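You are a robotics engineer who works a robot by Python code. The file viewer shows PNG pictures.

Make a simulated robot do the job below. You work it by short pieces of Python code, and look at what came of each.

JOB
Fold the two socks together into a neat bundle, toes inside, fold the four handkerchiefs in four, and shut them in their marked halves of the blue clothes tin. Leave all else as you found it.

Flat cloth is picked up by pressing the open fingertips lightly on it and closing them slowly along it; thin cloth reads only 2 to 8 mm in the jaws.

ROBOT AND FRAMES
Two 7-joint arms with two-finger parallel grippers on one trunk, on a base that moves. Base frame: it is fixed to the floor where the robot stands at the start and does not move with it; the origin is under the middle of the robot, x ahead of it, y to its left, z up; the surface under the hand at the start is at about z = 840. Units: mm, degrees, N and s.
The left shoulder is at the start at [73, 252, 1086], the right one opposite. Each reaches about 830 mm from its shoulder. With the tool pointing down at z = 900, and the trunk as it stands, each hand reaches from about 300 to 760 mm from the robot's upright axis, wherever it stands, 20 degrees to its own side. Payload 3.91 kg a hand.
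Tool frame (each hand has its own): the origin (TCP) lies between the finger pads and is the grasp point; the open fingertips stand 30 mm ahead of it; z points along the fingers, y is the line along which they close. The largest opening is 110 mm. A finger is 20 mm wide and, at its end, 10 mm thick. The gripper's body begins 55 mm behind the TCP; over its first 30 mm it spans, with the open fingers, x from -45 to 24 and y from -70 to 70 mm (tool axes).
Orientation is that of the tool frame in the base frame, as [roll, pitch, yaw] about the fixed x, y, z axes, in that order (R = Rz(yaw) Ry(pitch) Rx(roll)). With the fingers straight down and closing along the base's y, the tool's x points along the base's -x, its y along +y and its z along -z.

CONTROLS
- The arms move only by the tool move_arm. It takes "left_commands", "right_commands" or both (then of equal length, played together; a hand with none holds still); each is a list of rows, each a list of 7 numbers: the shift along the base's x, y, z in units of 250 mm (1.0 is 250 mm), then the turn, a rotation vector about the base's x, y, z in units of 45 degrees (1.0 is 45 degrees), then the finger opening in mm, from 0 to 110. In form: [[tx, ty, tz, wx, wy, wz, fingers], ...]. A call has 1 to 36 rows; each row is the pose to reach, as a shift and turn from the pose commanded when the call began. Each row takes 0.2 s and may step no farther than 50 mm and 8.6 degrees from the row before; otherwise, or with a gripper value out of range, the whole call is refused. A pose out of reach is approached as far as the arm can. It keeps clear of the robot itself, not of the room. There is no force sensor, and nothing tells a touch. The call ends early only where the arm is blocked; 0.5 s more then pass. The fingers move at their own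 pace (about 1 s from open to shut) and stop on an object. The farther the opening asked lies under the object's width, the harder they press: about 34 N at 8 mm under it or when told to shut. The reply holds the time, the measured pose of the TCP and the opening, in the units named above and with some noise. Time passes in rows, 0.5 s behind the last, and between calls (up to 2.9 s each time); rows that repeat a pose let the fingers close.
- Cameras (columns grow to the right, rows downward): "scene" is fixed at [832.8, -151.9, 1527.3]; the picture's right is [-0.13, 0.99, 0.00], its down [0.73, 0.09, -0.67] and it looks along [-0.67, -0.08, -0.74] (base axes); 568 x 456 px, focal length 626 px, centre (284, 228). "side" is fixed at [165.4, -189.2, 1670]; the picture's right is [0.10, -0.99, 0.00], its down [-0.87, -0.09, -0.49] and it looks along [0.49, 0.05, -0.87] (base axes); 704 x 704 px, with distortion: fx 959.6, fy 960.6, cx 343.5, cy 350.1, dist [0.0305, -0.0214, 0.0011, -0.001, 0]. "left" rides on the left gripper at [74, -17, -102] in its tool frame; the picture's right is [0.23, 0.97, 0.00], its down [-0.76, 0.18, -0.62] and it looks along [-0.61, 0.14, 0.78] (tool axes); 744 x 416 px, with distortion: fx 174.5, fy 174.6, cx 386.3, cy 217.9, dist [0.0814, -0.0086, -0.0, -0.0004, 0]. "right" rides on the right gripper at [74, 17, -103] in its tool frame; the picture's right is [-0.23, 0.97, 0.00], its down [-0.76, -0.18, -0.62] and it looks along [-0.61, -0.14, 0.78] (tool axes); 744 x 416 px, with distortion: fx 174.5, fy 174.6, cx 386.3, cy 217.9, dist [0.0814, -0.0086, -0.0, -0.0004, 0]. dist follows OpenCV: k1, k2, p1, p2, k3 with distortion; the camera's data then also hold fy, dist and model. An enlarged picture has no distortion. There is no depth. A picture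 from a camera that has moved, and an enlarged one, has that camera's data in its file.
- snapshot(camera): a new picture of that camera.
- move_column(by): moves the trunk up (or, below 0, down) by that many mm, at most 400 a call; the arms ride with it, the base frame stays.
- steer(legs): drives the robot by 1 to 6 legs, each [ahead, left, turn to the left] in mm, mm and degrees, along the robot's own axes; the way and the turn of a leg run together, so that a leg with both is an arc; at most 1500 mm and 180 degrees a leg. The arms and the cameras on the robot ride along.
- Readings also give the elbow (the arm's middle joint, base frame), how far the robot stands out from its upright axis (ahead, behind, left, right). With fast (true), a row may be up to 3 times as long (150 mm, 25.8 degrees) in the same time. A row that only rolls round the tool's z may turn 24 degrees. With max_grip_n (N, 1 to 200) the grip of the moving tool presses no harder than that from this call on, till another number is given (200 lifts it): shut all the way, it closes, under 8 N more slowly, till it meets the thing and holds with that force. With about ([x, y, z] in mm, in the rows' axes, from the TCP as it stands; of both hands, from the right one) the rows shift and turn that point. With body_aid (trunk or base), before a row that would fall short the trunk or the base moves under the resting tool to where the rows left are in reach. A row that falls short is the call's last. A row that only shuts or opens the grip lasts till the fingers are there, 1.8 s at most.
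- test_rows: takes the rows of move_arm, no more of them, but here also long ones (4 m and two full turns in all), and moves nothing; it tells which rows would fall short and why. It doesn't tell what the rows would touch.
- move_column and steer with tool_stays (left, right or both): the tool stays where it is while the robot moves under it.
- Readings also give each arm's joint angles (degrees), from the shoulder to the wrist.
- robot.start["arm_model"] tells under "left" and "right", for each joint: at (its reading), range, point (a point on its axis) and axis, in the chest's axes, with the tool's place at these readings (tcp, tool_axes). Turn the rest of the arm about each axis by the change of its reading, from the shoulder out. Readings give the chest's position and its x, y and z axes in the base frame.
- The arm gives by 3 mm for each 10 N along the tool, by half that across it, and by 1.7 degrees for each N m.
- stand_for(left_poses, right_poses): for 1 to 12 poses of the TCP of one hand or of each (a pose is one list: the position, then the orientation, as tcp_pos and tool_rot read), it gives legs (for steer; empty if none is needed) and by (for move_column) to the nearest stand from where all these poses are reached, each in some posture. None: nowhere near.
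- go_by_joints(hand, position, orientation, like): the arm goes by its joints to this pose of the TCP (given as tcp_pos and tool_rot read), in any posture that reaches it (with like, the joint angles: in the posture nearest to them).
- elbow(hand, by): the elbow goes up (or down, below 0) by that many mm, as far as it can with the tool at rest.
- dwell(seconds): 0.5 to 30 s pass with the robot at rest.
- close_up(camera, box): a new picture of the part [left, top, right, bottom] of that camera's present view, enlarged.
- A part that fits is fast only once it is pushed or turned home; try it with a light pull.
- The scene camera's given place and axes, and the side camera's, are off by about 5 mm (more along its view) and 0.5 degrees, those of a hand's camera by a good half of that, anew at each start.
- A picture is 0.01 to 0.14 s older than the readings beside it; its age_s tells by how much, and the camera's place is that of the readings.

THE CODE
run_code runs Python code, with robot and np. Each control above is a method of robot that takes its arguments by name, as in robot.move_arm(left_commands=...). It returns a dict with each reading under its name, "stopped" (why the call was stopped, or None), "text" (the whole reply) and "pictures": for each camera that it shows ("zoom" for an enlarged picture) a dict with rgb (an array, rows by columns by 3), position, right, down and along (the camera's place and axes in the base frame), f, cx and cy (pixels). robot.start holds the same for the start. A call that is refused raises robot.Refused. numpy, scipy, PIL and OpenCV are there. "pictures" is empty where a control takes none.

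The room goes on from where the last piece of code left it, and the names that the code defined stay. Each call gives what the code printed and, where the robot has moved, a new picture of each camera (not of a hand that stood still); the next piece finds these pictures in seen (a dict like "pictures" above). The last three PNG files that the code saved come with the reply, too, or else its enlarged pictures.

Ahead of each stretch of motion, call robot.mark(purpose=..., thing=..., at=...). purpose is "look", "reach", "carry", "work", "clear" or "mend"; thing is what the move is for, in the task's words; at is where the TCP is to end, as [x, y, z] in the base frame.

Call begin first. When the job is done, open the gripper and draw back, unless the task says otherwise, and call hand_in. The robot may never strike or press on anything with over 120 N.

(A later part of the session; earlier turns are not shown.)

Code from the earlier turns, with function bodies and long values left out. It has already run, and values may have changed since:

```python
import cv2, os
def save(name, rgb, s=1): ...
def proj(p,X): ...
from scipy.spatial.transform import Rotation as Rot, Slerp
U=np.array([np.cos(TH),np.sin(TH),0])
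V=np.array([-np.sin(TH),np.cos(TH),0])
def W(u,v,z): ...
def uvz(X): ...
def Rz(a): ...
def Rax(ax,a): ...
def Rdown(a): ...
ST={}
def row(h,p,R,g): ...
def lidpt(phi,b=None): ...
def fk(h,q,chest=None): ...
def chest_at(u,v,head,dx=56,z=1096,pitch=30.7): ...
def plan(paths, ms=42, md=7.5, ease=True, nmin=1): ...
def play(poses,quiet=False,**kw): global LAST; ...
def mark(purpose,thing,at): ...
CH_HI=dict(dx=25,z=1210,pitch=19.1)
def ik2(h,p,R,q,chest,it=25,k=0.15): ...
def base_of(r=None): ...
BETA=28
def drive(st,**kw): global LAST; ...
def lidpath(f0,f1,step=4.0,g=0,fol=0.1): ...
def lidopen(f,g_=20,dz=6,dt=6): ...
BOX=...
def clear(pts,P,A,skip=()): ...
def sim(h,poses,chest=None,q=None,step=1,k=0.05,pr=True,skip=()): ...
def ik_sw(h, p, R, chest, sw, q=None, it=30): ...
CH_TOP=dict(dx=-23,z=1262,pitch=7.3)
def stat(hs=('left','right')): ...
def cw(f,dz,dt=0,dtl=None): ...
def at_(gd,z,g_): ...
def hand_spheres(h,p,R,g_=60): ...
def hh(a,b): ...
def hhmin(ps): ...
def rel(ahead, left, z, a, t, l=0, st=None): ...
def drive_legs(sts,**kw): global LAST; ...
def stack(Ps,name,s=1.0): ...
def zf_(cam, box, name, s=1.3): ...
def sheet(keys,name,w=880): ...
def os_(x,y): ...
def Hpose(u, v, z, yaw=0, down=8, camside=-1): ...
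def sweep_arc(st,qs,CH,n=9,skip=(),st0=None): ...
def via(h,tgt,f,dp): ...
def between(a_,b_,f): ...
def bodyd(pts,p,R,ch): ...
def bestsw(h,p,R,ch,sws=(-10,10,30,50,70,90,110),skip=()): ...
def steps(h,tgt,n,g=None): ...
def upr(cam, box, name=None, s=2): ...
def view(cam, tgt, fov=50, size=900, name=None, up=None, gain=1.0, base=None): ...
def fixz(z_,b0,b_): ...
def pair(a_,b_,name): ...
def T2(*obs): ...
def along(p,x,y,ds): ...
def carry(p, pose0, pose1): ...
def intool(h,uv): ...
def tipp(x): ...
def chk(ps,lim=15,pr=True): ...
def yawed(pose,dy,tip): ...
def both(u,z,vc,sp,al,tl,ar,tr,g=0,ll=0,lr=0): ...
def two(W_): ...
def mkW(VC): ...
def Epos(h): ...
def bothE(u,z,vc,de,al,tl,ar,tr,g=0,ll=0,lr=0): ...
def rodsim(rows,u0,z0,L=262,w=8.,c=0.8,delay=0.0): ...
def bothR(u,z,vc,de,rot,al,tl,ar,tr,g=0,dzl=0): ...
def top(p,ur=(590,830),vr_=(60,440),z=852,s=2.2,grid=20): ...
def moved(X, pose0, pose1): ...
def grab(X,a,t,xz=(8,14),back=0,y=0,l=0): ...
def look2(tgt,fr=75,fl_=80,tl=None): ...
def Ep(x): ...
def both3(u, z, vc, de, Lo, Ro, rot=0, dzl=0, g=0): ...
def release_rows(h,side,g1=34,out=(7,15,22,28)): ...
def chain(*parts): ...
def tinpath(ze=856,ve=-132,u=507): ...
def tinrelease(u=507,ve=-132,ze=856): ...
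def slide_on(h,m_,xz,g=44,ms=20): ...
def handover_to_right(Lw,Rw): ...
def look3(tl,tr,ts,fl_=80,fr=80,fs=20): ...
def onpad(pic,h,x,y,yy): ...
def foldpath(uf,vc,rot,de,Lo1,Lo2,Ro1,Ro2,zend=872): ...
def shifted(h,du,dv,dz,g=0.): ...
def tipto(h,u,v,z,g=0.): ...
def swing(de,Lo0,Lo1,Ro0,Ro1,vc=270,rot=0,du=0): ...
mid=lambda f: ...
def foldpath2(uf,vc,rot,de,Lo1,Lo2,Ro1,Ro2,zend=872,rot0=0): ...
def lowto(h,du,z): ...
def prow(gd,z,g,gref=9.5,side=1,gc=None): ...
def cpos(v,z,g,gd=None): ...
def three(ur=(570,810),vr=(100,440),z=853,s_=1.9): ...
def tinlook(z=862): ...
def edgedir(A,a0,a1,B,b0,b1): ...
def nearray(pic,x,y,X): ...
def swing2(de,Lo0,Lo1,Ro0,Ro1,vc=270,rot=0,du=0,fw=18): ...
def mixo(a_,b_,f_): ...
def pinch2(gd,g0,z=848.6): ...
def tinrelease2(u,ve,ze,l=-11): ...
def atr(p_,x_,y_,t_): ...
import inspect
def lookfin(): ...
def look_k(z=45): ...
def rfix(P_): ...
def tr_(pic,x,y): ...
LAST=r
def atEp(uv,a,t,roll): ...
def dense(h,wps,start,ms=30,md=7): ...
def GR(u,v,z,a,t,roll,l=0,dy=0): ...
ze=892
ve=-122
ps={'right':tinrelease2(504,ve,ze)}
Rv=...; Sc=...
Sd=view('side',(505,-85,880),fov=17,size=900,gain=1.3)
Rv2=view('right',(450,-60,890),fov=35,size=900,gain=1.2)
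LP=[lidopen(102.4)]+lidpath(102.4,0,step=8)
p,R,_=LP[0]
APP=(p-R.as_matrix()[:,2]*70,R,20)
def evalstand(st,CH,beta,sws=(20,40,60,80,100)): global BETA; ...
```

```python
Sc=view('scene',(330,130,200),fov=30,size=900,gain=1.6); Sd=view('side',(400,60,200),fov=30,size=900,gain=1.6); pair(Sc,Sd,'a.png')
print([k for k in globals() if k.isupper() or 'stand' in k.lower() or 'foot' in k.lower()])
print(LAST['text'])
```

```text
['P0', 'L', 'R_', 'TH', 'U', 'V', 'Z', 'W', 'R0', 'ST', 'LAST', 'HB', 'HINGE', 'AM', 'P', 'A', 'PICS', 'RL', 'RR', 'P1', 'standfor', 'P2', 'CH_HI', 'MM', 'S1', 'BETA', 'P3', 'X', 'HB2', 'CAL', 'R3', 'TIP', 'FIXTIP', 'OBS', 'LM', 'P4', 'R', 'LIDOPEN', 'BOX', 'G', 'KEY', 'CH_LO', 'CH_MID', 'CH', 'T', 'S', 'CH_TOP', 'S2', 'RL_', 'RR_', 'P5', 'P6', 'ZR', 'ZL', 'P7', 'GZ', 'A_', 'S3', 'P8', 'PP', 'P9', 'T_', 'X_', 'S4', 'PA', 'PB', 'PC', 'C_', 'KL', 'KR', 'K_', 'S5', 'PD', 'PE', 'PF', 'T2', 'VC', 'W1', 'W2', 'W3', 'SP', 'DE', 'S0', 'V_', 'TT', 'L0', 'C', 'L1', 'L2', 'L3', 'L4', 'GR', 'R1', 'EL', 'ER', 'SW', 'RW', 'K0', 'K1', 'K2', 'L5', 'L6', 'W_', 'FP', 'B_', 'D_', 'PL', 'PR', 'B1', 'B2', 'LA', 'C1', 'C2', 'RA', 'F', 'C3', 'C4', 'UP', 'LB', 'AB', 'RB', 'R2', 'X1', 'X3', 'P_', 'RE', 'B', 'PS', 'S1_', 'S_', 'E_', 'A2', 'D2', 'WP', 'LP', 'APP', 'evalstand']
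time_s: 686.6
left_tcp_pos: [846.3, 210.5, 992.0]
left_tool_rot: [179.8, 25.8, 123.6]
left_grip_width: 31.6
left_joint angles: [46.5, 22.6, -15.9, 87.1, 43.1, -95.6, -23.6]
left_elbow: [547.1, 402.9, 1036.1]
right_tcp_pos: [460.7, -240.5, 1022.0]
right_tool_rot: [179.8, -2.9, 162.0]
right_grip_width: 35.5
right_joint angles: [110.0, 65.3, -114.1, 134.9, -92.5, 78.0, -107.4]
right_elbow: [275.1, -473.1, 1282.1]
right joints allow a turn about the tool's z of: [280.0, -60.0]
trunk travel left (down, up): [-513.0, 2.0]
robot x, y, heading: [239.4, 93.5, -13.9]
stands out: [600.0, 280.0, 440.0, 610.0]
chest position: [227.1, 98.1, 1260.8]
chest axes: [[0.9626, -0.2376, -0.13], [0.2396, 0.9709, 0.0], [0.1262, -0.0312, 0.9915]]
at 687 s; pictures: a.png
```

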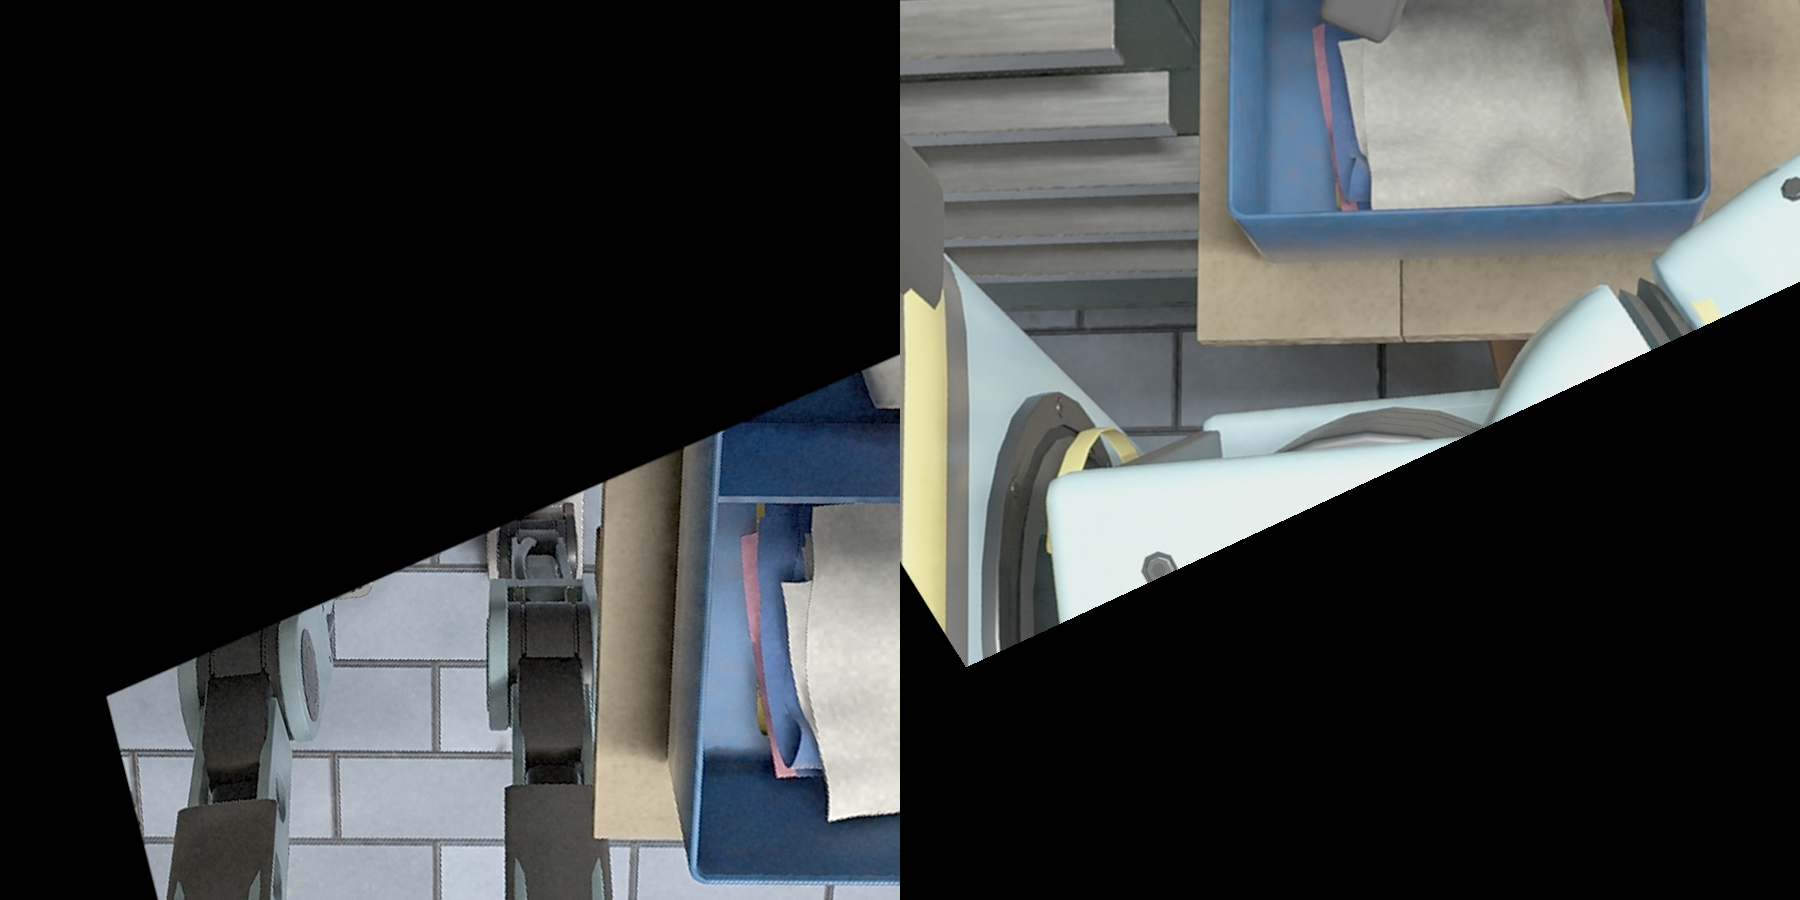

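```python
S6=(204,175,-62)
pre=[(*GR(660,450,985,-39,28,0),30),(*GR(560,440,1030,-40,34,0),24)]
ps=plan({'left':pre},ms=36)
print(chk(ps,15)); q1=sim('left',ps['left'],step=0)
sweep_arc(S6,{'left':q1,'right':np.array(LAST['right_joint angles'])},CH_TOP,n=7)
ch=chest_at(*S6,**CH_TOP); P,A,pts=fk('left',q1,ch); st0=(P,Rot.from_matrix(A),24.)
print(uvz(P))
p,R,_=lidopen(102.4); APP=(p-R.as_matrix()[:,2]*70,R,20)
mid=[(*GR(680,90,1160,-88,40,0),22),(W(770,20,1315),Rax(V,4)*Rax(U,-33)*Rdown(-90),20),APP]
d_=dense('left',mid,st0,ms=36); q2=sim('left',d_,chest=ch,q=q1,step=1)
LP=[lidopen(102.4)]+lidpath(102.4,0,step=8); q3=sim('left',LP,chest=ch,q=q2,step=2,skip=[f'lid{k}' for k in range(8)]+['tin'])
```

```text
left clear (9, 'rb3', 'fa', 6) margin 9 err 0.0 body 243 q [  21.   35.    1.  135.   59. -103.   -6.] elb [ 263.  614. 1000.]
rows 7 hand-hand 414
False
left worst (9, 'rb3', 'fa', 6) margin 9 err 0.0 body 243
base [198. 164.] -14 left tip [ 551.  438. 1032.] (11, 'rb3', 'fa') right tip [502. -87. 994.] (121, 'fan', 'fa')
base [198. 166.] -22 left tip [ 586.  388. 1032.] (33, 'rb3', 'fa') right tip [ 464. -125.  994.] (153, 'fan', 'fa')
base [199. 168.] -30 left tip [ 614.  334. 1032.] (34, 'rpost', 'ua') right tip [ 422. -157.  994.] (176, 'tin', 'hand')
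base [200. 170.] -38 left tip [ 634.  276. 1032.] (30, 'rpost', 'ua') right tip [ 375. -183.  994.] (176, 'tin', 'hand')
base [201. 172.] -46 left tip [ 645.  217. 1032.] (63, 'rpost', 'ua') right tip [ 325. -202.  994.] (187, 'tin', 'hand')
base [202. 174.] -54 left tip [ 649.  156. 1032.] (80, 'cab', 'ua') right tip [ 273. -214.  994.] (206, 'tin', 'hand')
base [204. 175.] -62 left tip [ 644.   95. 1032.] (78, 'cab', 'ua') right tip [ 220. -219.  994.] (235, 'tin', 'hand')
[ 642.9  112.2 1057.2]
[ 648.  112. 1075.] e 0.0 mg 9 body 250 (85, 'wshelf', 'hand') q [  24.   36.    1.  135.   62. -104.   -4.] elb [ 588.  430. 1011.]
[ 658.  111. 1109.] e 0.0 mg 10 body 257 (75, 'wshelf', 'hand') q [  29.   39.    1.  133.   67. -105.   -2.] elb [ 610.  423. 1029.]
[ 667.  110. 1142.] e 0.0 mg 10 body 264 (67, 'wshelf', 'hand') q [  35.   41.    1.  132.   72. -105.    0.] elb [ 630.  418. 1051.]
[ 677.  109. 1175.] e 0.0 mg 10 body 271 (69, 'wshelf', 'hand') q [  41.   43.    1.  129.   76. -105.    2.] elb [ 649.  413. 1074.]
[ 692.   96. 1202.] e 0.0 mg 9 body 285 (62, 'wshelf', 'fa') q [  50.   44.   -5.  123.   78. -106.    3.] elb [ 668.  399. 1102.]
[ 709.   80. 1227.] e 0.0 mg 9 body 302 (54, 'wshelf', 'fa') q [  59.   45.  -11.  116.   80. -106.    3.] elb [ 684.  382. 1132.]
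[ 727.   63. 1252.] e 0.0 mg 8 body 318 (47, 'wshelf', 'ua') q [  68.   44.  -17.  108.   81. -107.    1.] elb [ 696.  363. 1162.]
[ 744.   46. 1277.] e 0.0 mg 8 body 327 (40, 'wshelf', 'ua') q [  76.   43.  -23.   99.   82. -107.   -1.] elb [ 703.  345. 1193.]
[ 761.   29. 1302.] e 0.0 mg 7 body 330 (42, 'wshelf', 'ua') q [  84.   41.  -29.   90.   83. -108.   -4.] elb [ 707.  326. 1226.]
[ 782.   10. 1314.] e 0.0 mg 7 body 321 (55, 'wshelf', 'ua') q [  91.   38.  -34.   79.   83. -108.   -8.] elb [ 706.  306. 1252.]
[ 808.  -13. 1312.] e 0.0 mg 8 body 309 (72, 'wshelf', 'ua') q [  96.   33.  -39.   65.   81. -107.  -15.] elb [ 701.  280. 1274.]
[ 835.  -35. 1310.] e 0.0 mg 9 body 288 (101, 'lid7', 'hand') q [ 102.   27.  -43.   47.   79. -106.  -23.] elb [ 687.  247. 1305.]
[ 847.  -45. 1310.] e 0.0 mg 10 body 272 (97, 'lid7', 'hand') q [ 106.   23.  -45.   34.   78. -105.  -29.] elb [ 675.  226. 1327.]
left worst (40, 'wshelf', 'ua', 7) margin 7 err 0.0 body 250
[ 836.  -78. 1249.] e 0.0 mg 15 body 280 (86, 'wshelf', 'hand') q [  98.   23.  -45.   41.   78. -100.  -26.] elb [ 679.  220. 1284.]
[ 766.  -78. 1257.] e 0.0 mg 14 body 295 (67, 'wshelf', 'ua') q [  91.   28.  -44.   67.   80. -101.   -8.] elb [ 690.  246. 1250.]
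[ 679.  -78. 1256.] e 0.0 mg 14 body 299 (58, 'wshelf', 'ua') q [  88.   29.  -45.   88.   82. -101.    9.] elb [ 692.  253. 1230.]
[ 595.  -78. 1231.] e 0.0 mg 15 body 263 (58, 'wshelf', 'ua') q [  85.   27.  -48.  104.   80. -100.   23.] elb [ 687.  246. 1212.]
[ 522.  -78. 1184.] e 0.0 mg 17 body 222 (67, 'wshelf', 'ua') q [ 81.  24. -54. 115.  73. -98.  35.] elb [ 676.  231. 1187.]
[ 464.  -78. 1119.] e 0.0 mg 20 body 188 (85, 'wshelf', 'ua') q [ 75.  21. -62. 122.  63. -95.  44.] elb [ 659.  217. 1152.]
[ 426.  -78. 1041.] e 0.0 mg 20 body 169 (112, 'wshelf', 'ua') q [ 68.  18. -72. 124.  49. -91.  47.] elb [ 638.  215. 1110.]
[412. -78. 978.] e 0.0 mg 23 body 166 (136, 'wshelf', 'ua') q [ 63.  18. -79. 121.  40. -86.  48.] elb [ 624.  225. 1080.]
left worst (57, 'wshelf', 'ua', 5) margin 14 err 0.0 body 166
at 687 s; pictures: none, as the robot has not moved
```

```python
b0,h0=base_of(); b0=uvz(b0)
def chs(f): return chest_at(b0[0]+(S6[0]-b0[0])*f,b0[1]+(S6[1]-b0[1])*f,h0+(S6[2]-h0)*f,**CH_TOP)
q=np.array(LAST['left_joint angles'],float)
print('tool stays')
for f in np.linspace(0,1,7):
    q,e,mg,d,pts=ik2('left',ST['left'][0],ST['left'][1],q,chs(f),it=15,k=0.05); print(round(f,2),round(e,1),round(mg),round(d),clear(pts,ST['left'][0],ST['left'][1].as_matrix()),q.round(0),uvz(pts[3]).round(0))
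res=[]
for u in (600,640,680):
  for v in (340,380,420):
    for z in (1000,1060):
      for a,t in ((-38,30),(-25,42),(-45,45),(-10,50)):
        x=GR(u,v,z,a,t,0); q=np.array(LAST['left_joint angles'],float); w=999; mm=99
        for y in dense('left',[(*x,24)],ST['left'],ms=50,md=10):
            q,e,mg,d,pts=ik2('left',y[0],y[1],q,chs(0),it=8,k=0.05); w=min(w,clear(pts,y[0],y[1].as_matrix())[0]); mm=min(mm,mg)
        w2=(999,)
        for f in np.linspace(0,1,7):
            P,A,pts=fk('left',q,chs(f)); w2=min(w2,clear(pts,P,A))
        res.append((min(w,w2[0]),w,w2,round(mm),(u,v,z,a,t),uvz(P+A[:,2]*30).round(0).tolist()))
res.sort(key=lambda x:-x[0])
for x in res[:12]: print(x)
```

```text
tool stays
0.0 0.0 20 248 (48, 'rpost', 'fa') [ 48.  22. -16.  84.  43. -95. -25.] [ 390.  549. 1041.]
0.17 0.0 19 268 (30, 'rpost', 'ua') [ 39.  30.  -9.  94.  46. -96. -20.] [ 399.  569. 1028.]
0.33 0.0 19 292 (10, 'rpost', 'ua') [ 28.  37.   1. 103.  49. -96. -16.] [ 407.  589. 1022.]
0.5 0.0 19 316 (-6, 'rpost', 'ua') [ 13.  42.  15. 110.  52. -96. -13.] [ 412.  605. 1022.]
0.67 0.0 19 320 (-10, 'rpost', 'ua') [ -2.  42.  32. 117.  55. -96. -12.] [ 414.  608. 1021.]
0.83 0.0 18 303 (-2, 'rpost', 'ua') [-14.  37.  48. 122.  56. -97. -13.] [ 413.  599. 1016.]
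1.0 0.0 17 272 (13, 'rpost', 'ua') [-23.  29.  62. 125.  58. -98. -16.] [ 410.  583. 1013.]
(54, 54, (56, 'lid4', 'hand'), 5, (640, 340, 1060, -38, 30), [630.0, -36.0, 1060.0])
(54, 56, (54, 'cab', 'ua'), 18, (680, 340, 1060, -10, 50), [657.0, -66.0, 1060.0])
(53, 53, (62, 'cab', 'ua'), 9, (600, 340, 1000, -38, 30), [604.0, -6.0, 1000.0])
(53, 53, (53, 'cab', 'ua'), 6, (600, 340, 1000, -10, 50), [604.0, -6.0, 1000.0])
(53, 53, (64, 'cab', 'ua'), 12, (640, 340, 1060, -25, 42), [630.0, -36.0, 1060.0])
(51, 51, (51, 'rb3', 'ua'), 4, (600, 340, 1060, -38, 30), [604.0, -6.0, 1060.0])
(51, 51, (56, 'cab', 'ua'), 7, (600, 340, 1060, -25, 42), [604.0, -6.0, 1060.0])
(51, 52, (51, 'lid4', 'hand'), 18, (680, 380, 1060, -10, 50), [687.0, -39.0, 1060.0])
(50, 50, (51, 'cab', 'ua'), 5, (600, 380, 1000, -10, 50), [633.0, 20.0, 1000.0])
(49, 49, (59, 'lid3', 'hand'), 10, (600, 380, 1000, -38, 30), [633.0, 20.0, 1000.0])
(49, 49, (58, 'cab', 'ua'), 8, (600, 380, 1060, -25, 42), [633.0, 20.0, 1060.0])
(49, 49, (60, 'lid4', 'hand'), 13, (640, 380, 1060, -25, 42), [660.0, -9.0, 1060.0])
at 687 s; pictures: none, as the robot has not moved
```

```python
pre=[(*GR(622,350,1020,-35,34,0),24)]
ps=plan({'left':pre},ms=36)
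ok=chk(ps,30); q1=sim('left',ps['left'],step=0,pr=False)
sweep_arc(S6,{'left':q1},CH_TOP,n=7)
if ok:
    mark('reach','lid of the clothes tin',lidopen(102.4)[0])
    r=play(ps); stat(('left',))
    w=min(clear(*(lambda P,A,pts:(pts,P,A))(*fk('left',LAST['left_joint angles'],chs(f)))) for f in np.linspace(0,1,9)); print(w)
    if w[0]>35: r=drive(S6); stat()
```

```text
left clear (49, 'rpost', 'fa', 0) margin 11 err 0.0 body 205 q [  33.   22.  -18.  127.   40. -104.    2.] elb [336. 542. 987.]
rows 6 hand-hand 326
base [198. 164.] -14 left tip [ 613.  348. 1023.] (89, 'rb3', 'ua')
base [198. 166.] -22 left tip [ 635.  290. 1023.] (83, 'rpost', 'ua')
base [199. 168.] -30 left tip [ 648.  230. 1023.] (93, 'rpost', 'ua')
base [200. 170.] -38 left tip [ 654.  169. 1023.] (91, 'cab', 'ua')
base [201. 172.] -46 left tip [ 650.  107. 1023.] (74, 'cab', 'ua')
base [202. 174.] -54 left tip [ 638.   47. 1023.] (67, 'cab', 'ua')
base [204. 175.] -62 left tip [ 618.  -11. 1023.] (66, 'cab', 'ua')
t 688.3 stopped None base [239.4, 93.5, -13.9] chest [227.6, 98.1, 1260.8] travel [-513.0, 2.0] out [460.0, 280.0, 460.0, 610.0]
left uvz [ 609.   359.9 1044.7] cmd [ 608.3  359.6 1044.9] rot [179.8, 34.1, 126.6] g 23.6 elb [ 338.  565. 1000.] q [  34.   26.  -22.  127.   43. -101.    6.]
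left tip [ 622.8  350.3 1019.9] tip-cmd [ 0.8  0.3 -0.1] (66, 'rb3', 'ua') sw 33 g 23.6
(61, 'rpost', 'ua')
leg [ 1.6 13.1] -48.099999999999994 now uv [205.5 176.8] -61.3
t 690.9 stopped None base [250.5, 103.8, -61.3] chest [243.1, 117.3, 1261.3] travel [-512.0, 2.0] out [460.0, 280.0, 460.0, 610.0]
left uvz [ 624.6    5.2 1045. ] cmd [ 624.6    5.2 1045. ] rot [179.9, 34.1, 78.8] g 23.6 elb [ 594.  344. 1001.] q [  34.   26.  -22.  127.   43. -101.    6.]
right uvz [ 230.9 -222.4 1021.4] cmd [ 230.9 -222.4 1021.4] rot [179.8, -2.9, 114.3] g 30.4 elb [ -45. -333. 1282.] q [ 110.   65. -114.  135.  -93.   78. -107.]
left tip [ 626.7  -11.5 1020.2] tip-cmd [0. 0. 0.] (60, 'lid3', 'hand') sw 33 g 23.6
right tip [ 230.  -221.2  991.4] tip-cmd [0. 0. 0.] (227, 'tin', 'hand') sw 101 g 30.4
at 691 s; pictures: scene, right, left, side
```

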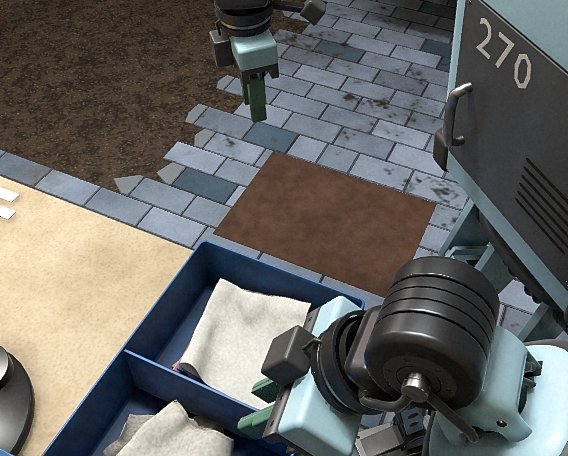

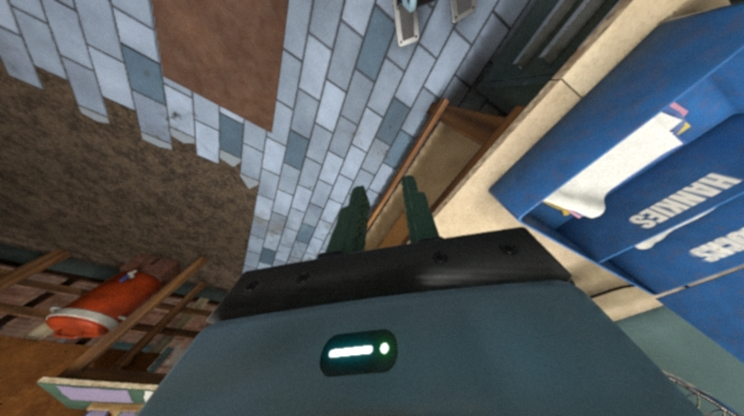

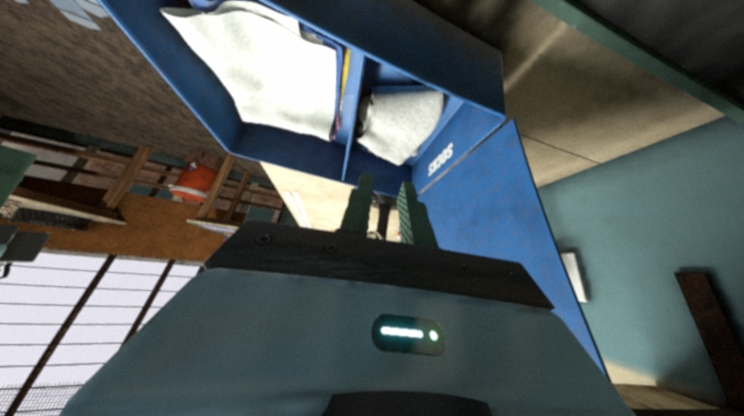

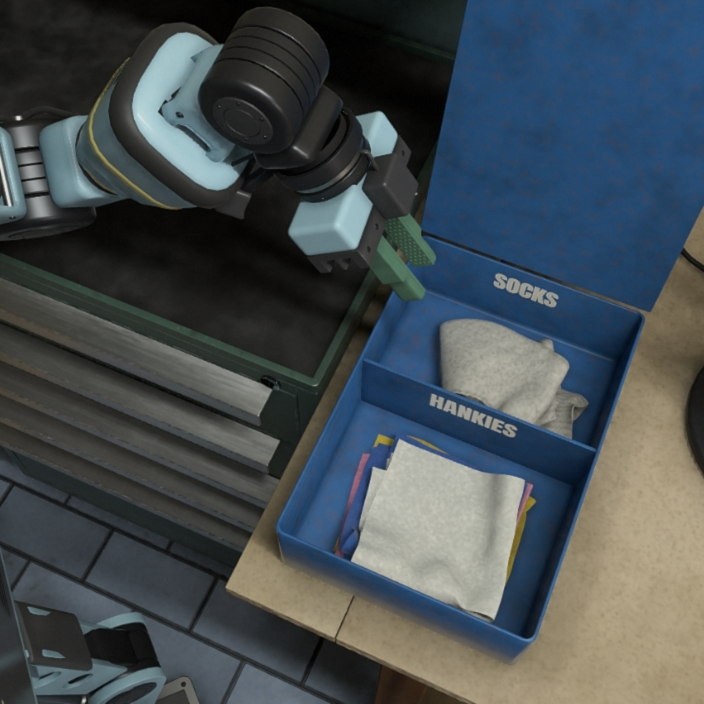

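```python
Lv=view('left',(580,-85,880),fov=80,size=1000,gain=1.1,up=(0,-1,0.3)); Sd=view('side',(580,-85,890),fov=26,size=1000,gain=1.2); pair(Lv,Sd,'a.png')
for X in [(419,-194,929),(735,-194,929),(735,23,929),(590,23,927),(590,-192,927)]: print(X,proj(Lv,W(*X)[None])[0].round(0),proj(Sd,W(*X)[None])[0].round(0))
Lw=view('left',(500,-90,880),fov=42,size=900,gain=0.9,up=(0,-1,0.6)); Ls=view('left',(655,-90,870),fov=42,size=900,gain=0.9,up=(0,-1,0.6)); pair(Ls,Lw,'b.png')
```

```text
(419, -194, 929) [780. 311.] [807. 865.]
(735, -194, 929) [221. 291.] [761. 109.]
(735, 23, 929) [ -7. 632.] [234. 126.]
(590, 23, 927) [479. 641.] [215. 442.]
(590, -192, 927) [483. 305.] [774. 428.]
at 691 s; pictures: a.png, b.png
```

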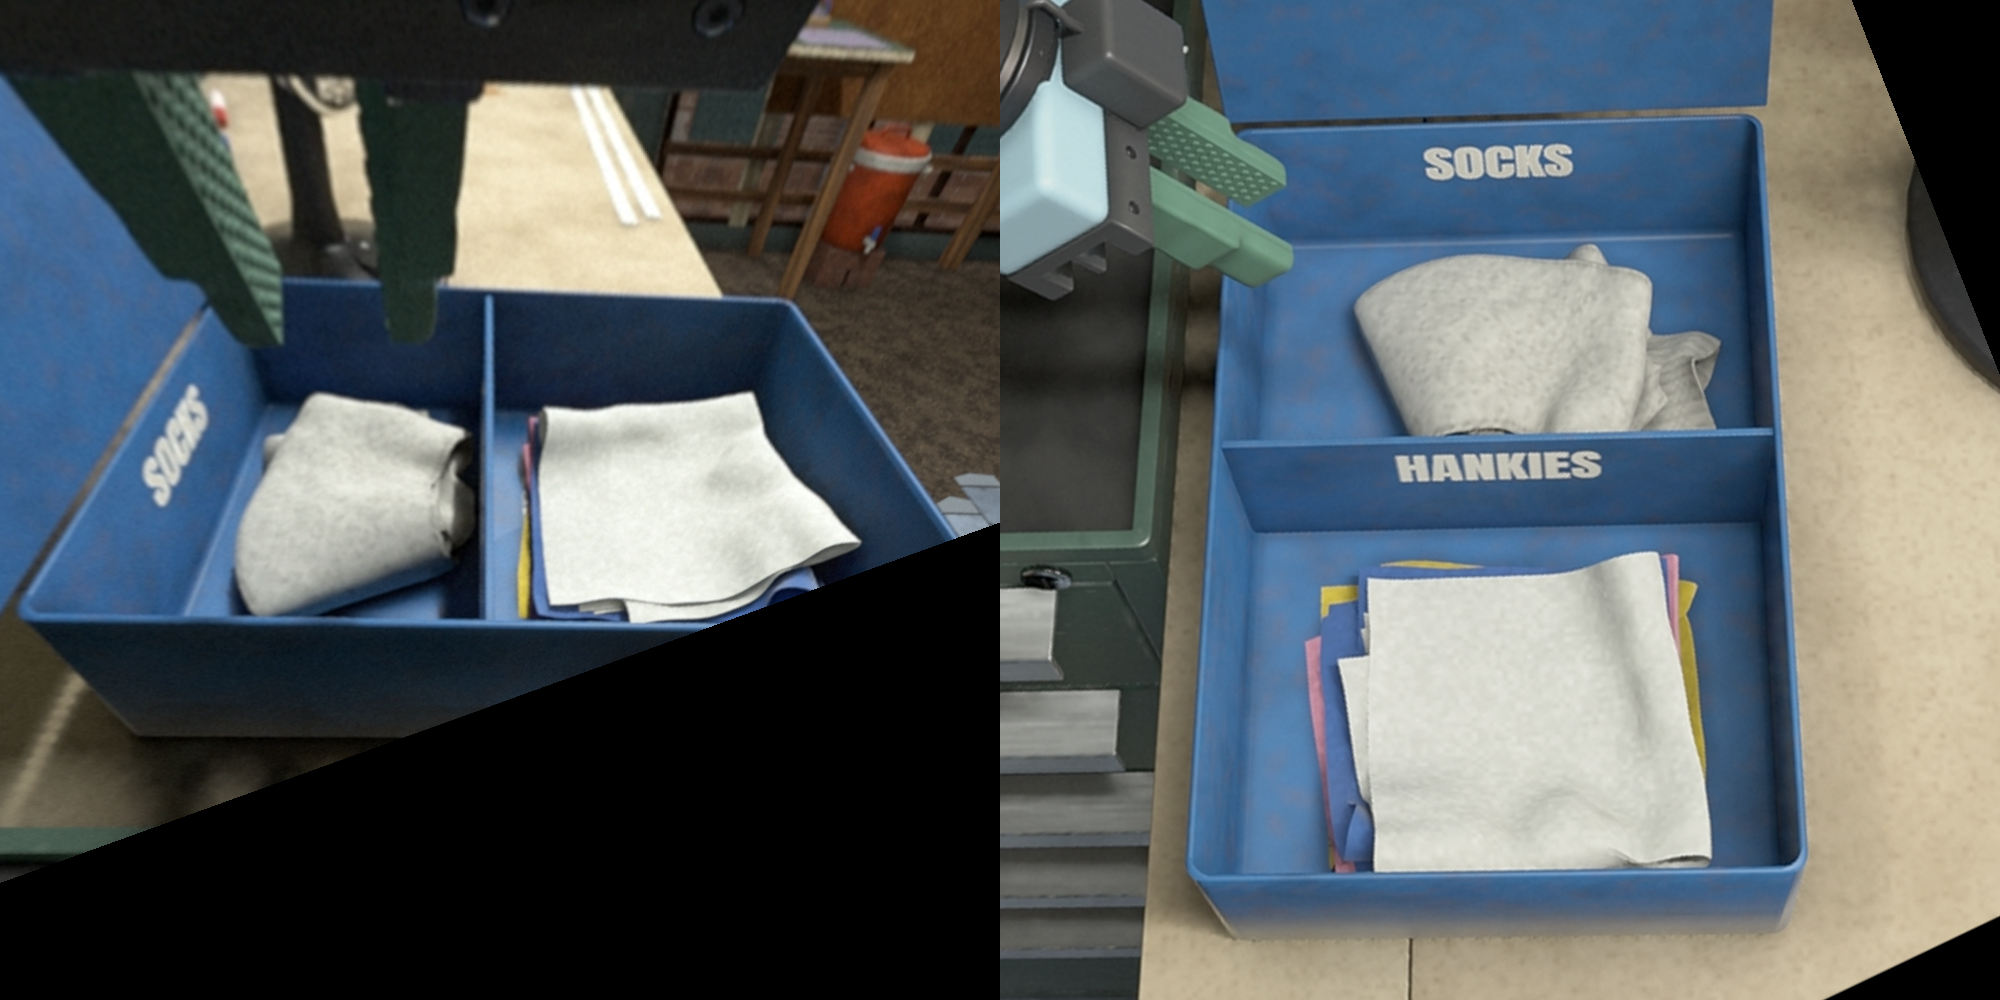

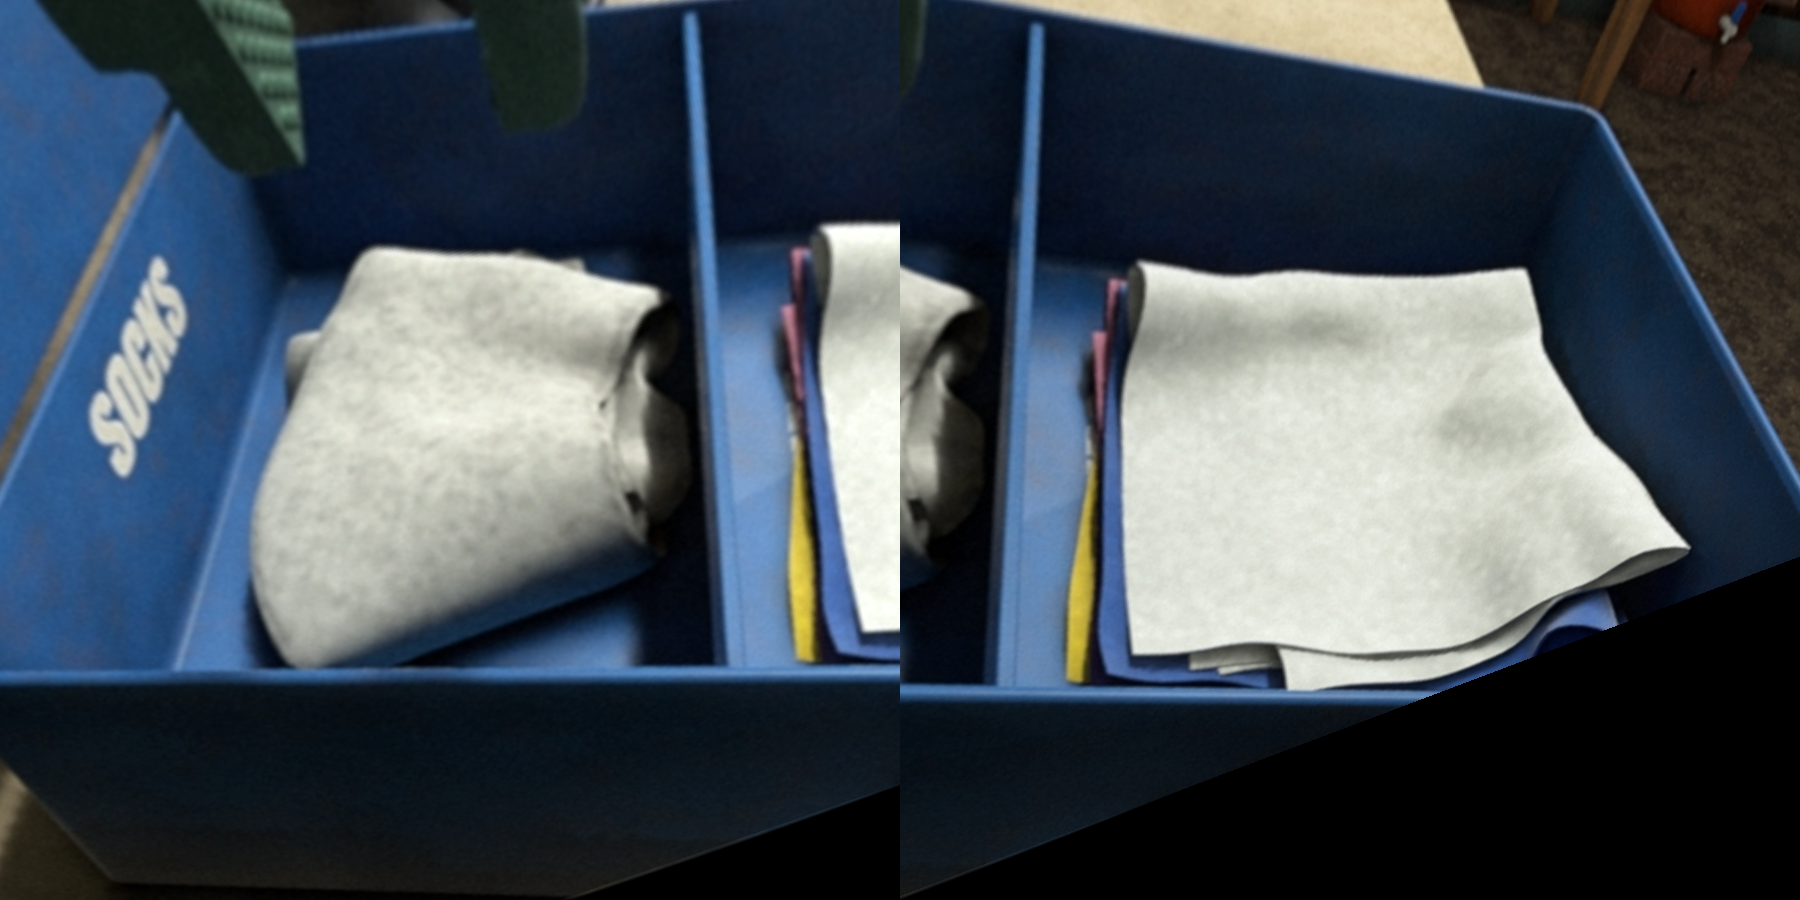

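```python
p,R,_=lidopen(102.4); APP=(p-R.as_matrix()[:,2]*70,R,20)
for mid in ([(*GR(640,-50,1150,-88,40,0),22),(W(690,-55,1300),Rax(V,2)*Rax(U,-38)*Rdown(-90),20),(W(770,-48,1325),Rax(V,6)*Rax(U,-33)*Rdown(-90),20),APP],
            [(*GR(645,-20,1150,-88,40,0),22),(W(700,-30,1300),Rax(V,2)*Rax(U,-36)*Rdown(-90),20),(W(775,-40,1325),Rax(V,6)*Rax(U,-31)*Rdown(-90),20),APP]):
    ps=plan({'left':mid},ms=38); q=sim('left',ps['left'],step=2)
t_=robot.test_rows(left_commands=[row('left',*x) for x in ps['left']]); print(t_['text'][:400])
```

```text
[ 627.   -0. 1064.] e 0.0 mg 13 body 219 (61, 'lid4', 'hand') q [  37.   26.  -21.  126.   46. -102.    6.] elb [ 603.  334. 1009.]
[ 635.  -20. 1133.] e 0.0 mg 10 body 237 (61, 'lid5', 'hand') q [  49.   25.  -21.  123.   53. -105.    8.] elb [ 633.  297. 1047.]
[ 651.  -36. 1201.] e 0.0 mg 8 body 258 (57, 'lid7', 'hand') q [  61.   25.  -22.  116.   61. -107.    9.] elb [ 663.  269. 1101.]
[ 677.  -49. 1268.] e 0.0 mg 8 body 281 (57, 'wshelf', 'ua') q [  75.   26.  -25.  104.   68. -107.    8.] elb [ 686.  252. 1168.]
[ 725.  -52. 1311.] e 0.0 mg 8 body 298 (52, 'wshelf', 'ua') q [  86.   27.  -30.   87.   74. -107.    1.] elb [ 697.  251. 1226.]
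[ 795.  -47. 1320.] e 0.0 mg 8 body 294 (74, 'wshelf', 'ua') q [  96.   28.  -36.   64.   77. -107.  -12.] elb [ 698.  249. 1275.]
[ 847.  -45. 1310.] e 0.0 mg 8 body 276 (97, 'lid7', 'hand') q [ 104.   23.  -42.   39.   76. -107.  -27.] elb [ 684.  228. 1317.]
left worst (52, 'wshelf', 'ua', 7) margin 8 err 0.0 body 219
[ 628.    4. 1064.] e 0.0 mg 13 body 219 (61, 'lid4', 'hand') q [  37.   26.  -21.  127.   46. -102.    6.] elb [ 603.  338. 1009.]
[ 638.    1. 1134.] e 0.0 mg 10 body 239 (62, 'lid5', 'hand') q [  47.   27.  -18.  126.   55. -105.    8.] elb [ 636.  315. 1046.]
[ 657.   -7. 1201.] e 0.0 mg 8 body 260 (54, 'lid7', 'hand') q [  60.   29.  -20.  119.   65. -107.    9.] elb [ 670.  296. 1100.]
[ 684.  -22. 1264.] e 0.0 mg 7 body 285 (49, 'wshelf', 'ua') q [  74.   30.  -25.  106.   72. -108.    8.] elb [ 694.  279. 1169.]
[ 729.  -34. 1310.] e 0.0 mg 7 body 306 (48, 'wshelf', 'ua') q [  87.   31.  -32.   88.   78. -108.    2.] elb [ 703.  269. 1231.]
[ 797.  -42. 1320.] e 0.0 mg 8 body 296 (77, 'wshelf', 'ua') q [  97.   29.  -39.   63.   79. -107.  -12.] elb [ 699.  255. 1281.]
[ 847.  -45. 1310.] e 0.0 mg 9 body 276 (97, 'lid7', 'hand') q [ 105.   24.  -44.   39.   78. -106.  -27.] elb [ 685.  230. 1319.]
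left worst (44, 'wshelf', 'ua', 7) margin 7 err 0.0 body 219
every row is in reach
at 691 s; pictures: scene, side
```

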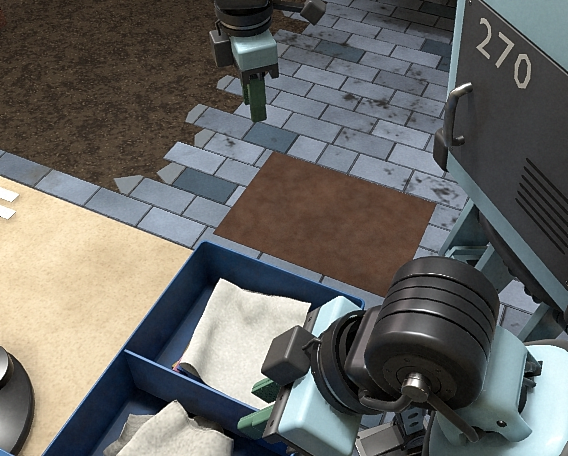

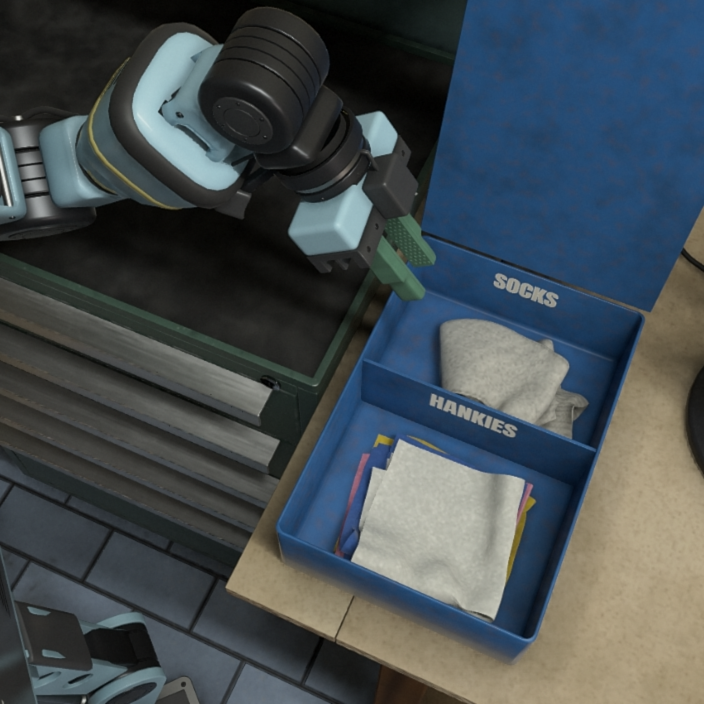

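```python
mid=[(*GR(640,-50,1150,-88,40,0),22),(W(690,-55,1300),Rax(V,2)*Rax(U,-38)*Rdown(-90),20),(W(770,-48,1325),Rax(V,6)*Rax(U,-33)*Rdown(-90),20),APP]
ps=plan({'left':mid},ms=38)
if chk(ps,30):
    mark('reach','handle of the tin lid',lidopen(102.4)[0])
    r=play(ps); stat(('left',))
    Lv=view('left',(835,-85,1235),fov=50,size=900,gain=1.1,up=(0,-1,0)); 
    im=Lv['rgb'].copy()
    pG,RG,_=lidopen(102.4); bar=pG+RG.as_matrix()[:,2]*15; print(uvz(bar))
    for dv in (-30,-15,0,15,30):
        uv=proj(Lv,(bar+V*dv)[None])[0]; cv2.circle(im,(int(uv[0]),int(uv[1])),3,(255,0,0),-1)
    Sc=view('scene',(820,-85,1240),fov=40,size=900,gain=1.2)
    save('a.png',np.hstack([im,Sc['rgb']]))
```

```text
left clear (52, 'wshelf', 'ua', 7) margin 8 err 0.0 body 219 q [ 104.   23.  -42.   39.   76. -107.  -27.] elb [ 684.  228. 1317.]
rows 13 hand-hand 326
t 693.9 stopped None base [250.5, 103.9, -61.3] chest [242.9, 117.6, 1261.3] travel [-512.0, 2.0] out [660.0, 280.0, 450.0, 610.0]
left uvz [ 846.3  -45.4 1309.7] cmd [ 846.6  -45.1 1309.6] rot [-168.4, 27.4, 77.1] g 20.7 elb [ 685.  232. 1323.] q [ 106.   24.  -47.   38.   81. -105.  -27.]
left tip [ 841.6  -59.5 1283.6] tip-cmd [-0.3 -0.3  0.1] (98, 'lid7', 'hand') sw 47 g 20.7
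[ 833.2  -85.  1235.8]
at 694 s; pictures: scene, left, side, a.png
```

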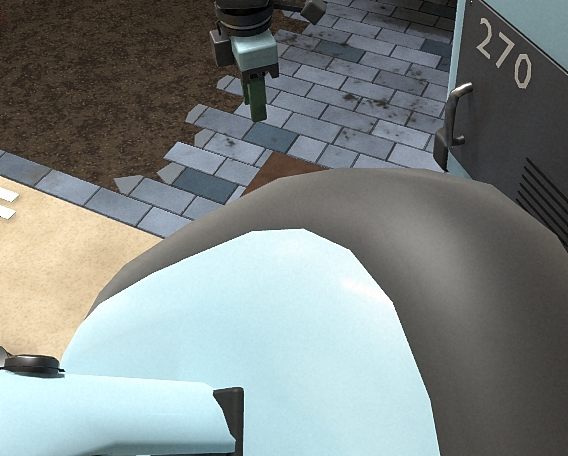

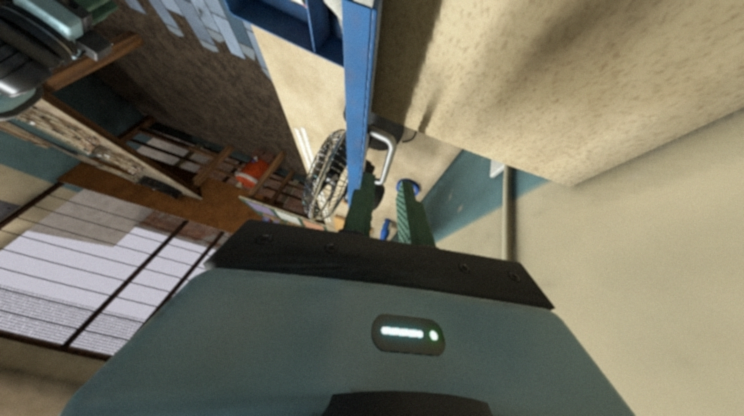

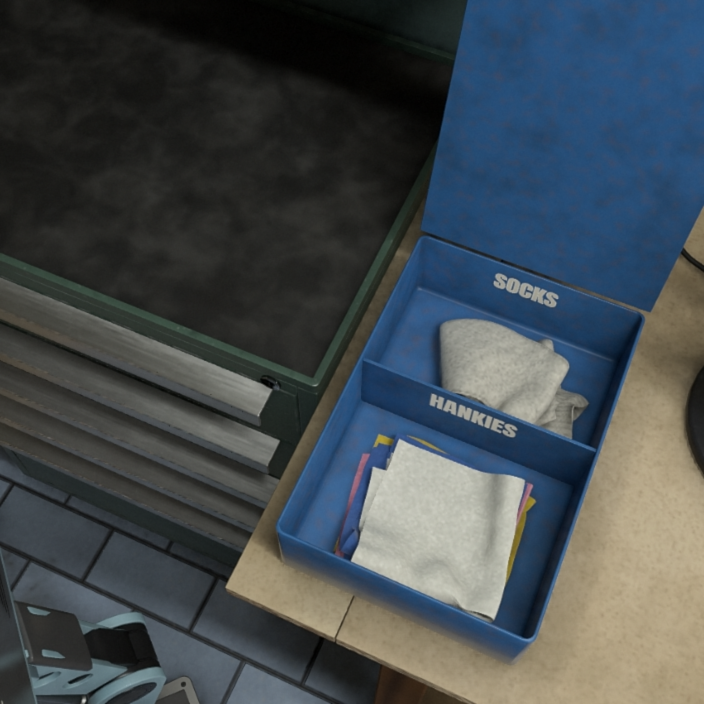

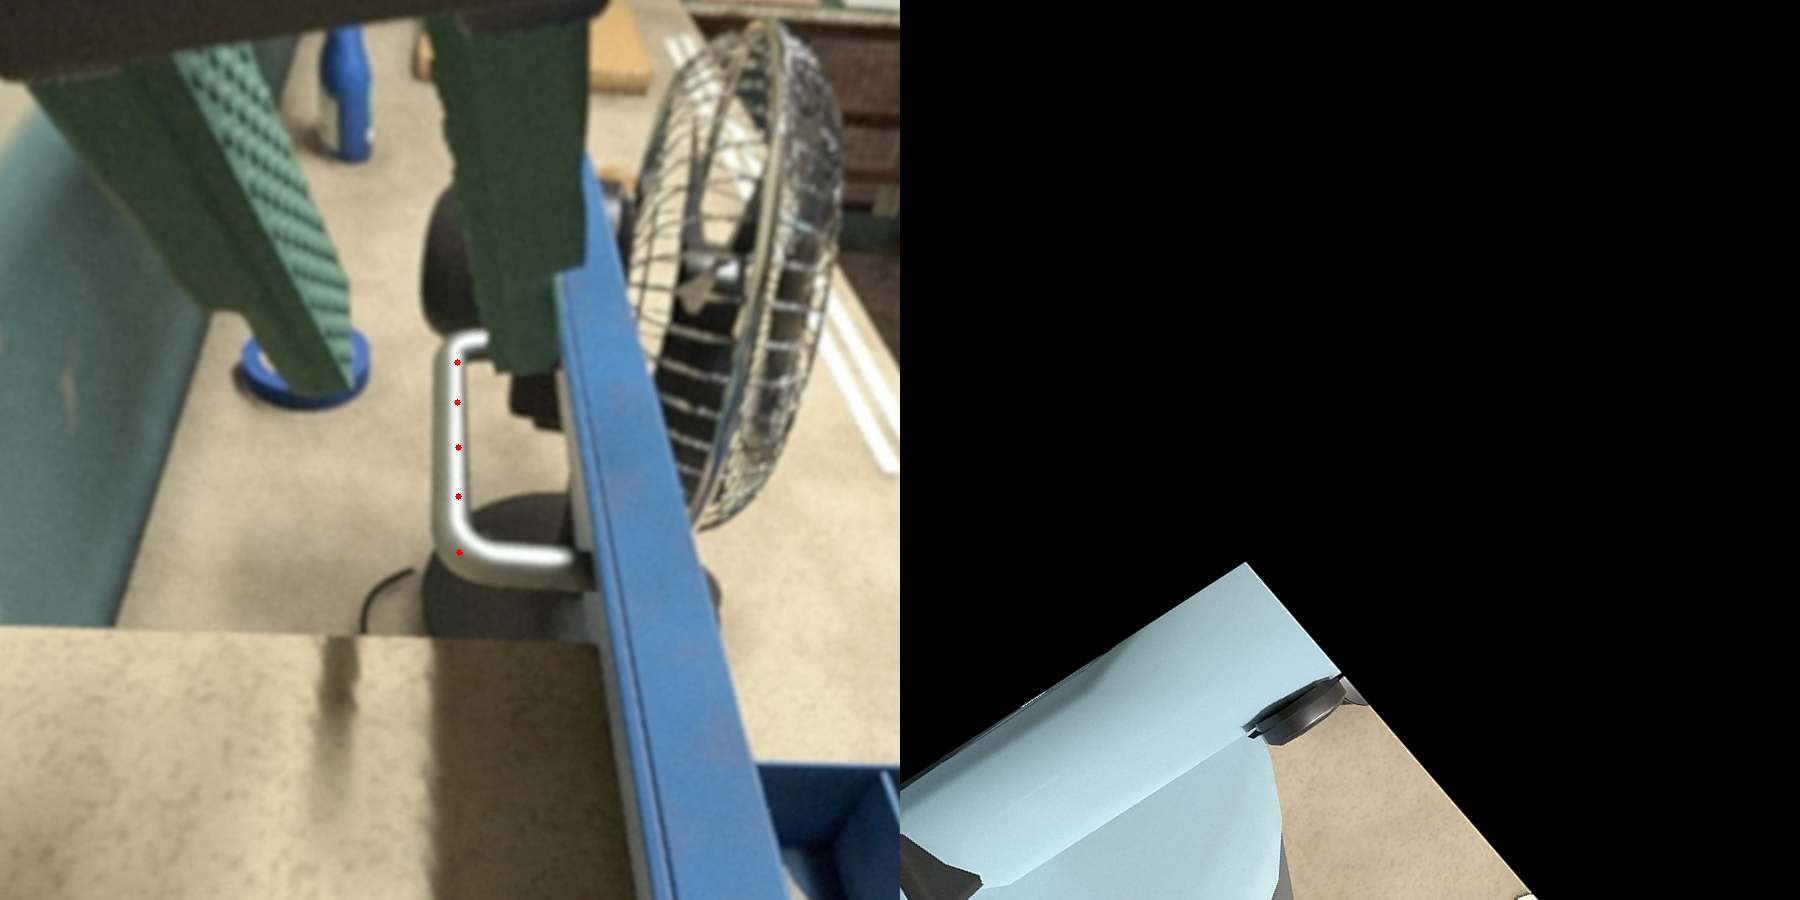

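```python
pG,RG,_=lidopen(102.4); pG=pG+U*1.6
ps=plan({'left':[(pG,RG,20)]},ms=20)
if chk(ps,20):
    r=play(ps); stat(('left',))
    Lv2=view('left',(835,-85,1235),fov=50,size=900,gain=1.2,up=(0,-1,0)); im=Lv2['rgb'].copy()
    bar=pG+RG.as_matrix()[:,2]*15
    for dv in (-36,-15,0,15,33):
        uv=proj(Lv2,(bar+V*dv)[None])[0]; cv2.circle(im,(int(uv[0]),int(uv[1])),3,(255,0,0),-1)
    save('a.png',im)
```

```text
left clear (28, 'lid7', 'hand', 4) margin 11 err 0.0 body 278 q [ 98.  24. -49.  44.  82. -98. -24.] elb [ 688.  226. 1283.]
rows 5 hand-hand 505
t 695.3 stopped None base [250.6, 103.9, -61.3] chest [243.3, 117.6, 1261.3] travel [-512.0, 2.0] out [680.0, 280.0, 440.0, 610.0]
left uvz [ 837.2  -77.9 1249.2] cmd [ 837.2  -78.  1248.8] rot [-168.5, 27.5, 77.1] g 20.7 elb [ 688.  224. 1281.] q [ 98.  24. -47.  44.  80. -99. -24.]
left tip [ 832.5  -92.  1223.1] tip-cmd [0.  0.1 0.4] (29, 'lid7', 'hand') sw 49 g 20.7
at 695 s; pictures: scene, left, side, a.png
```

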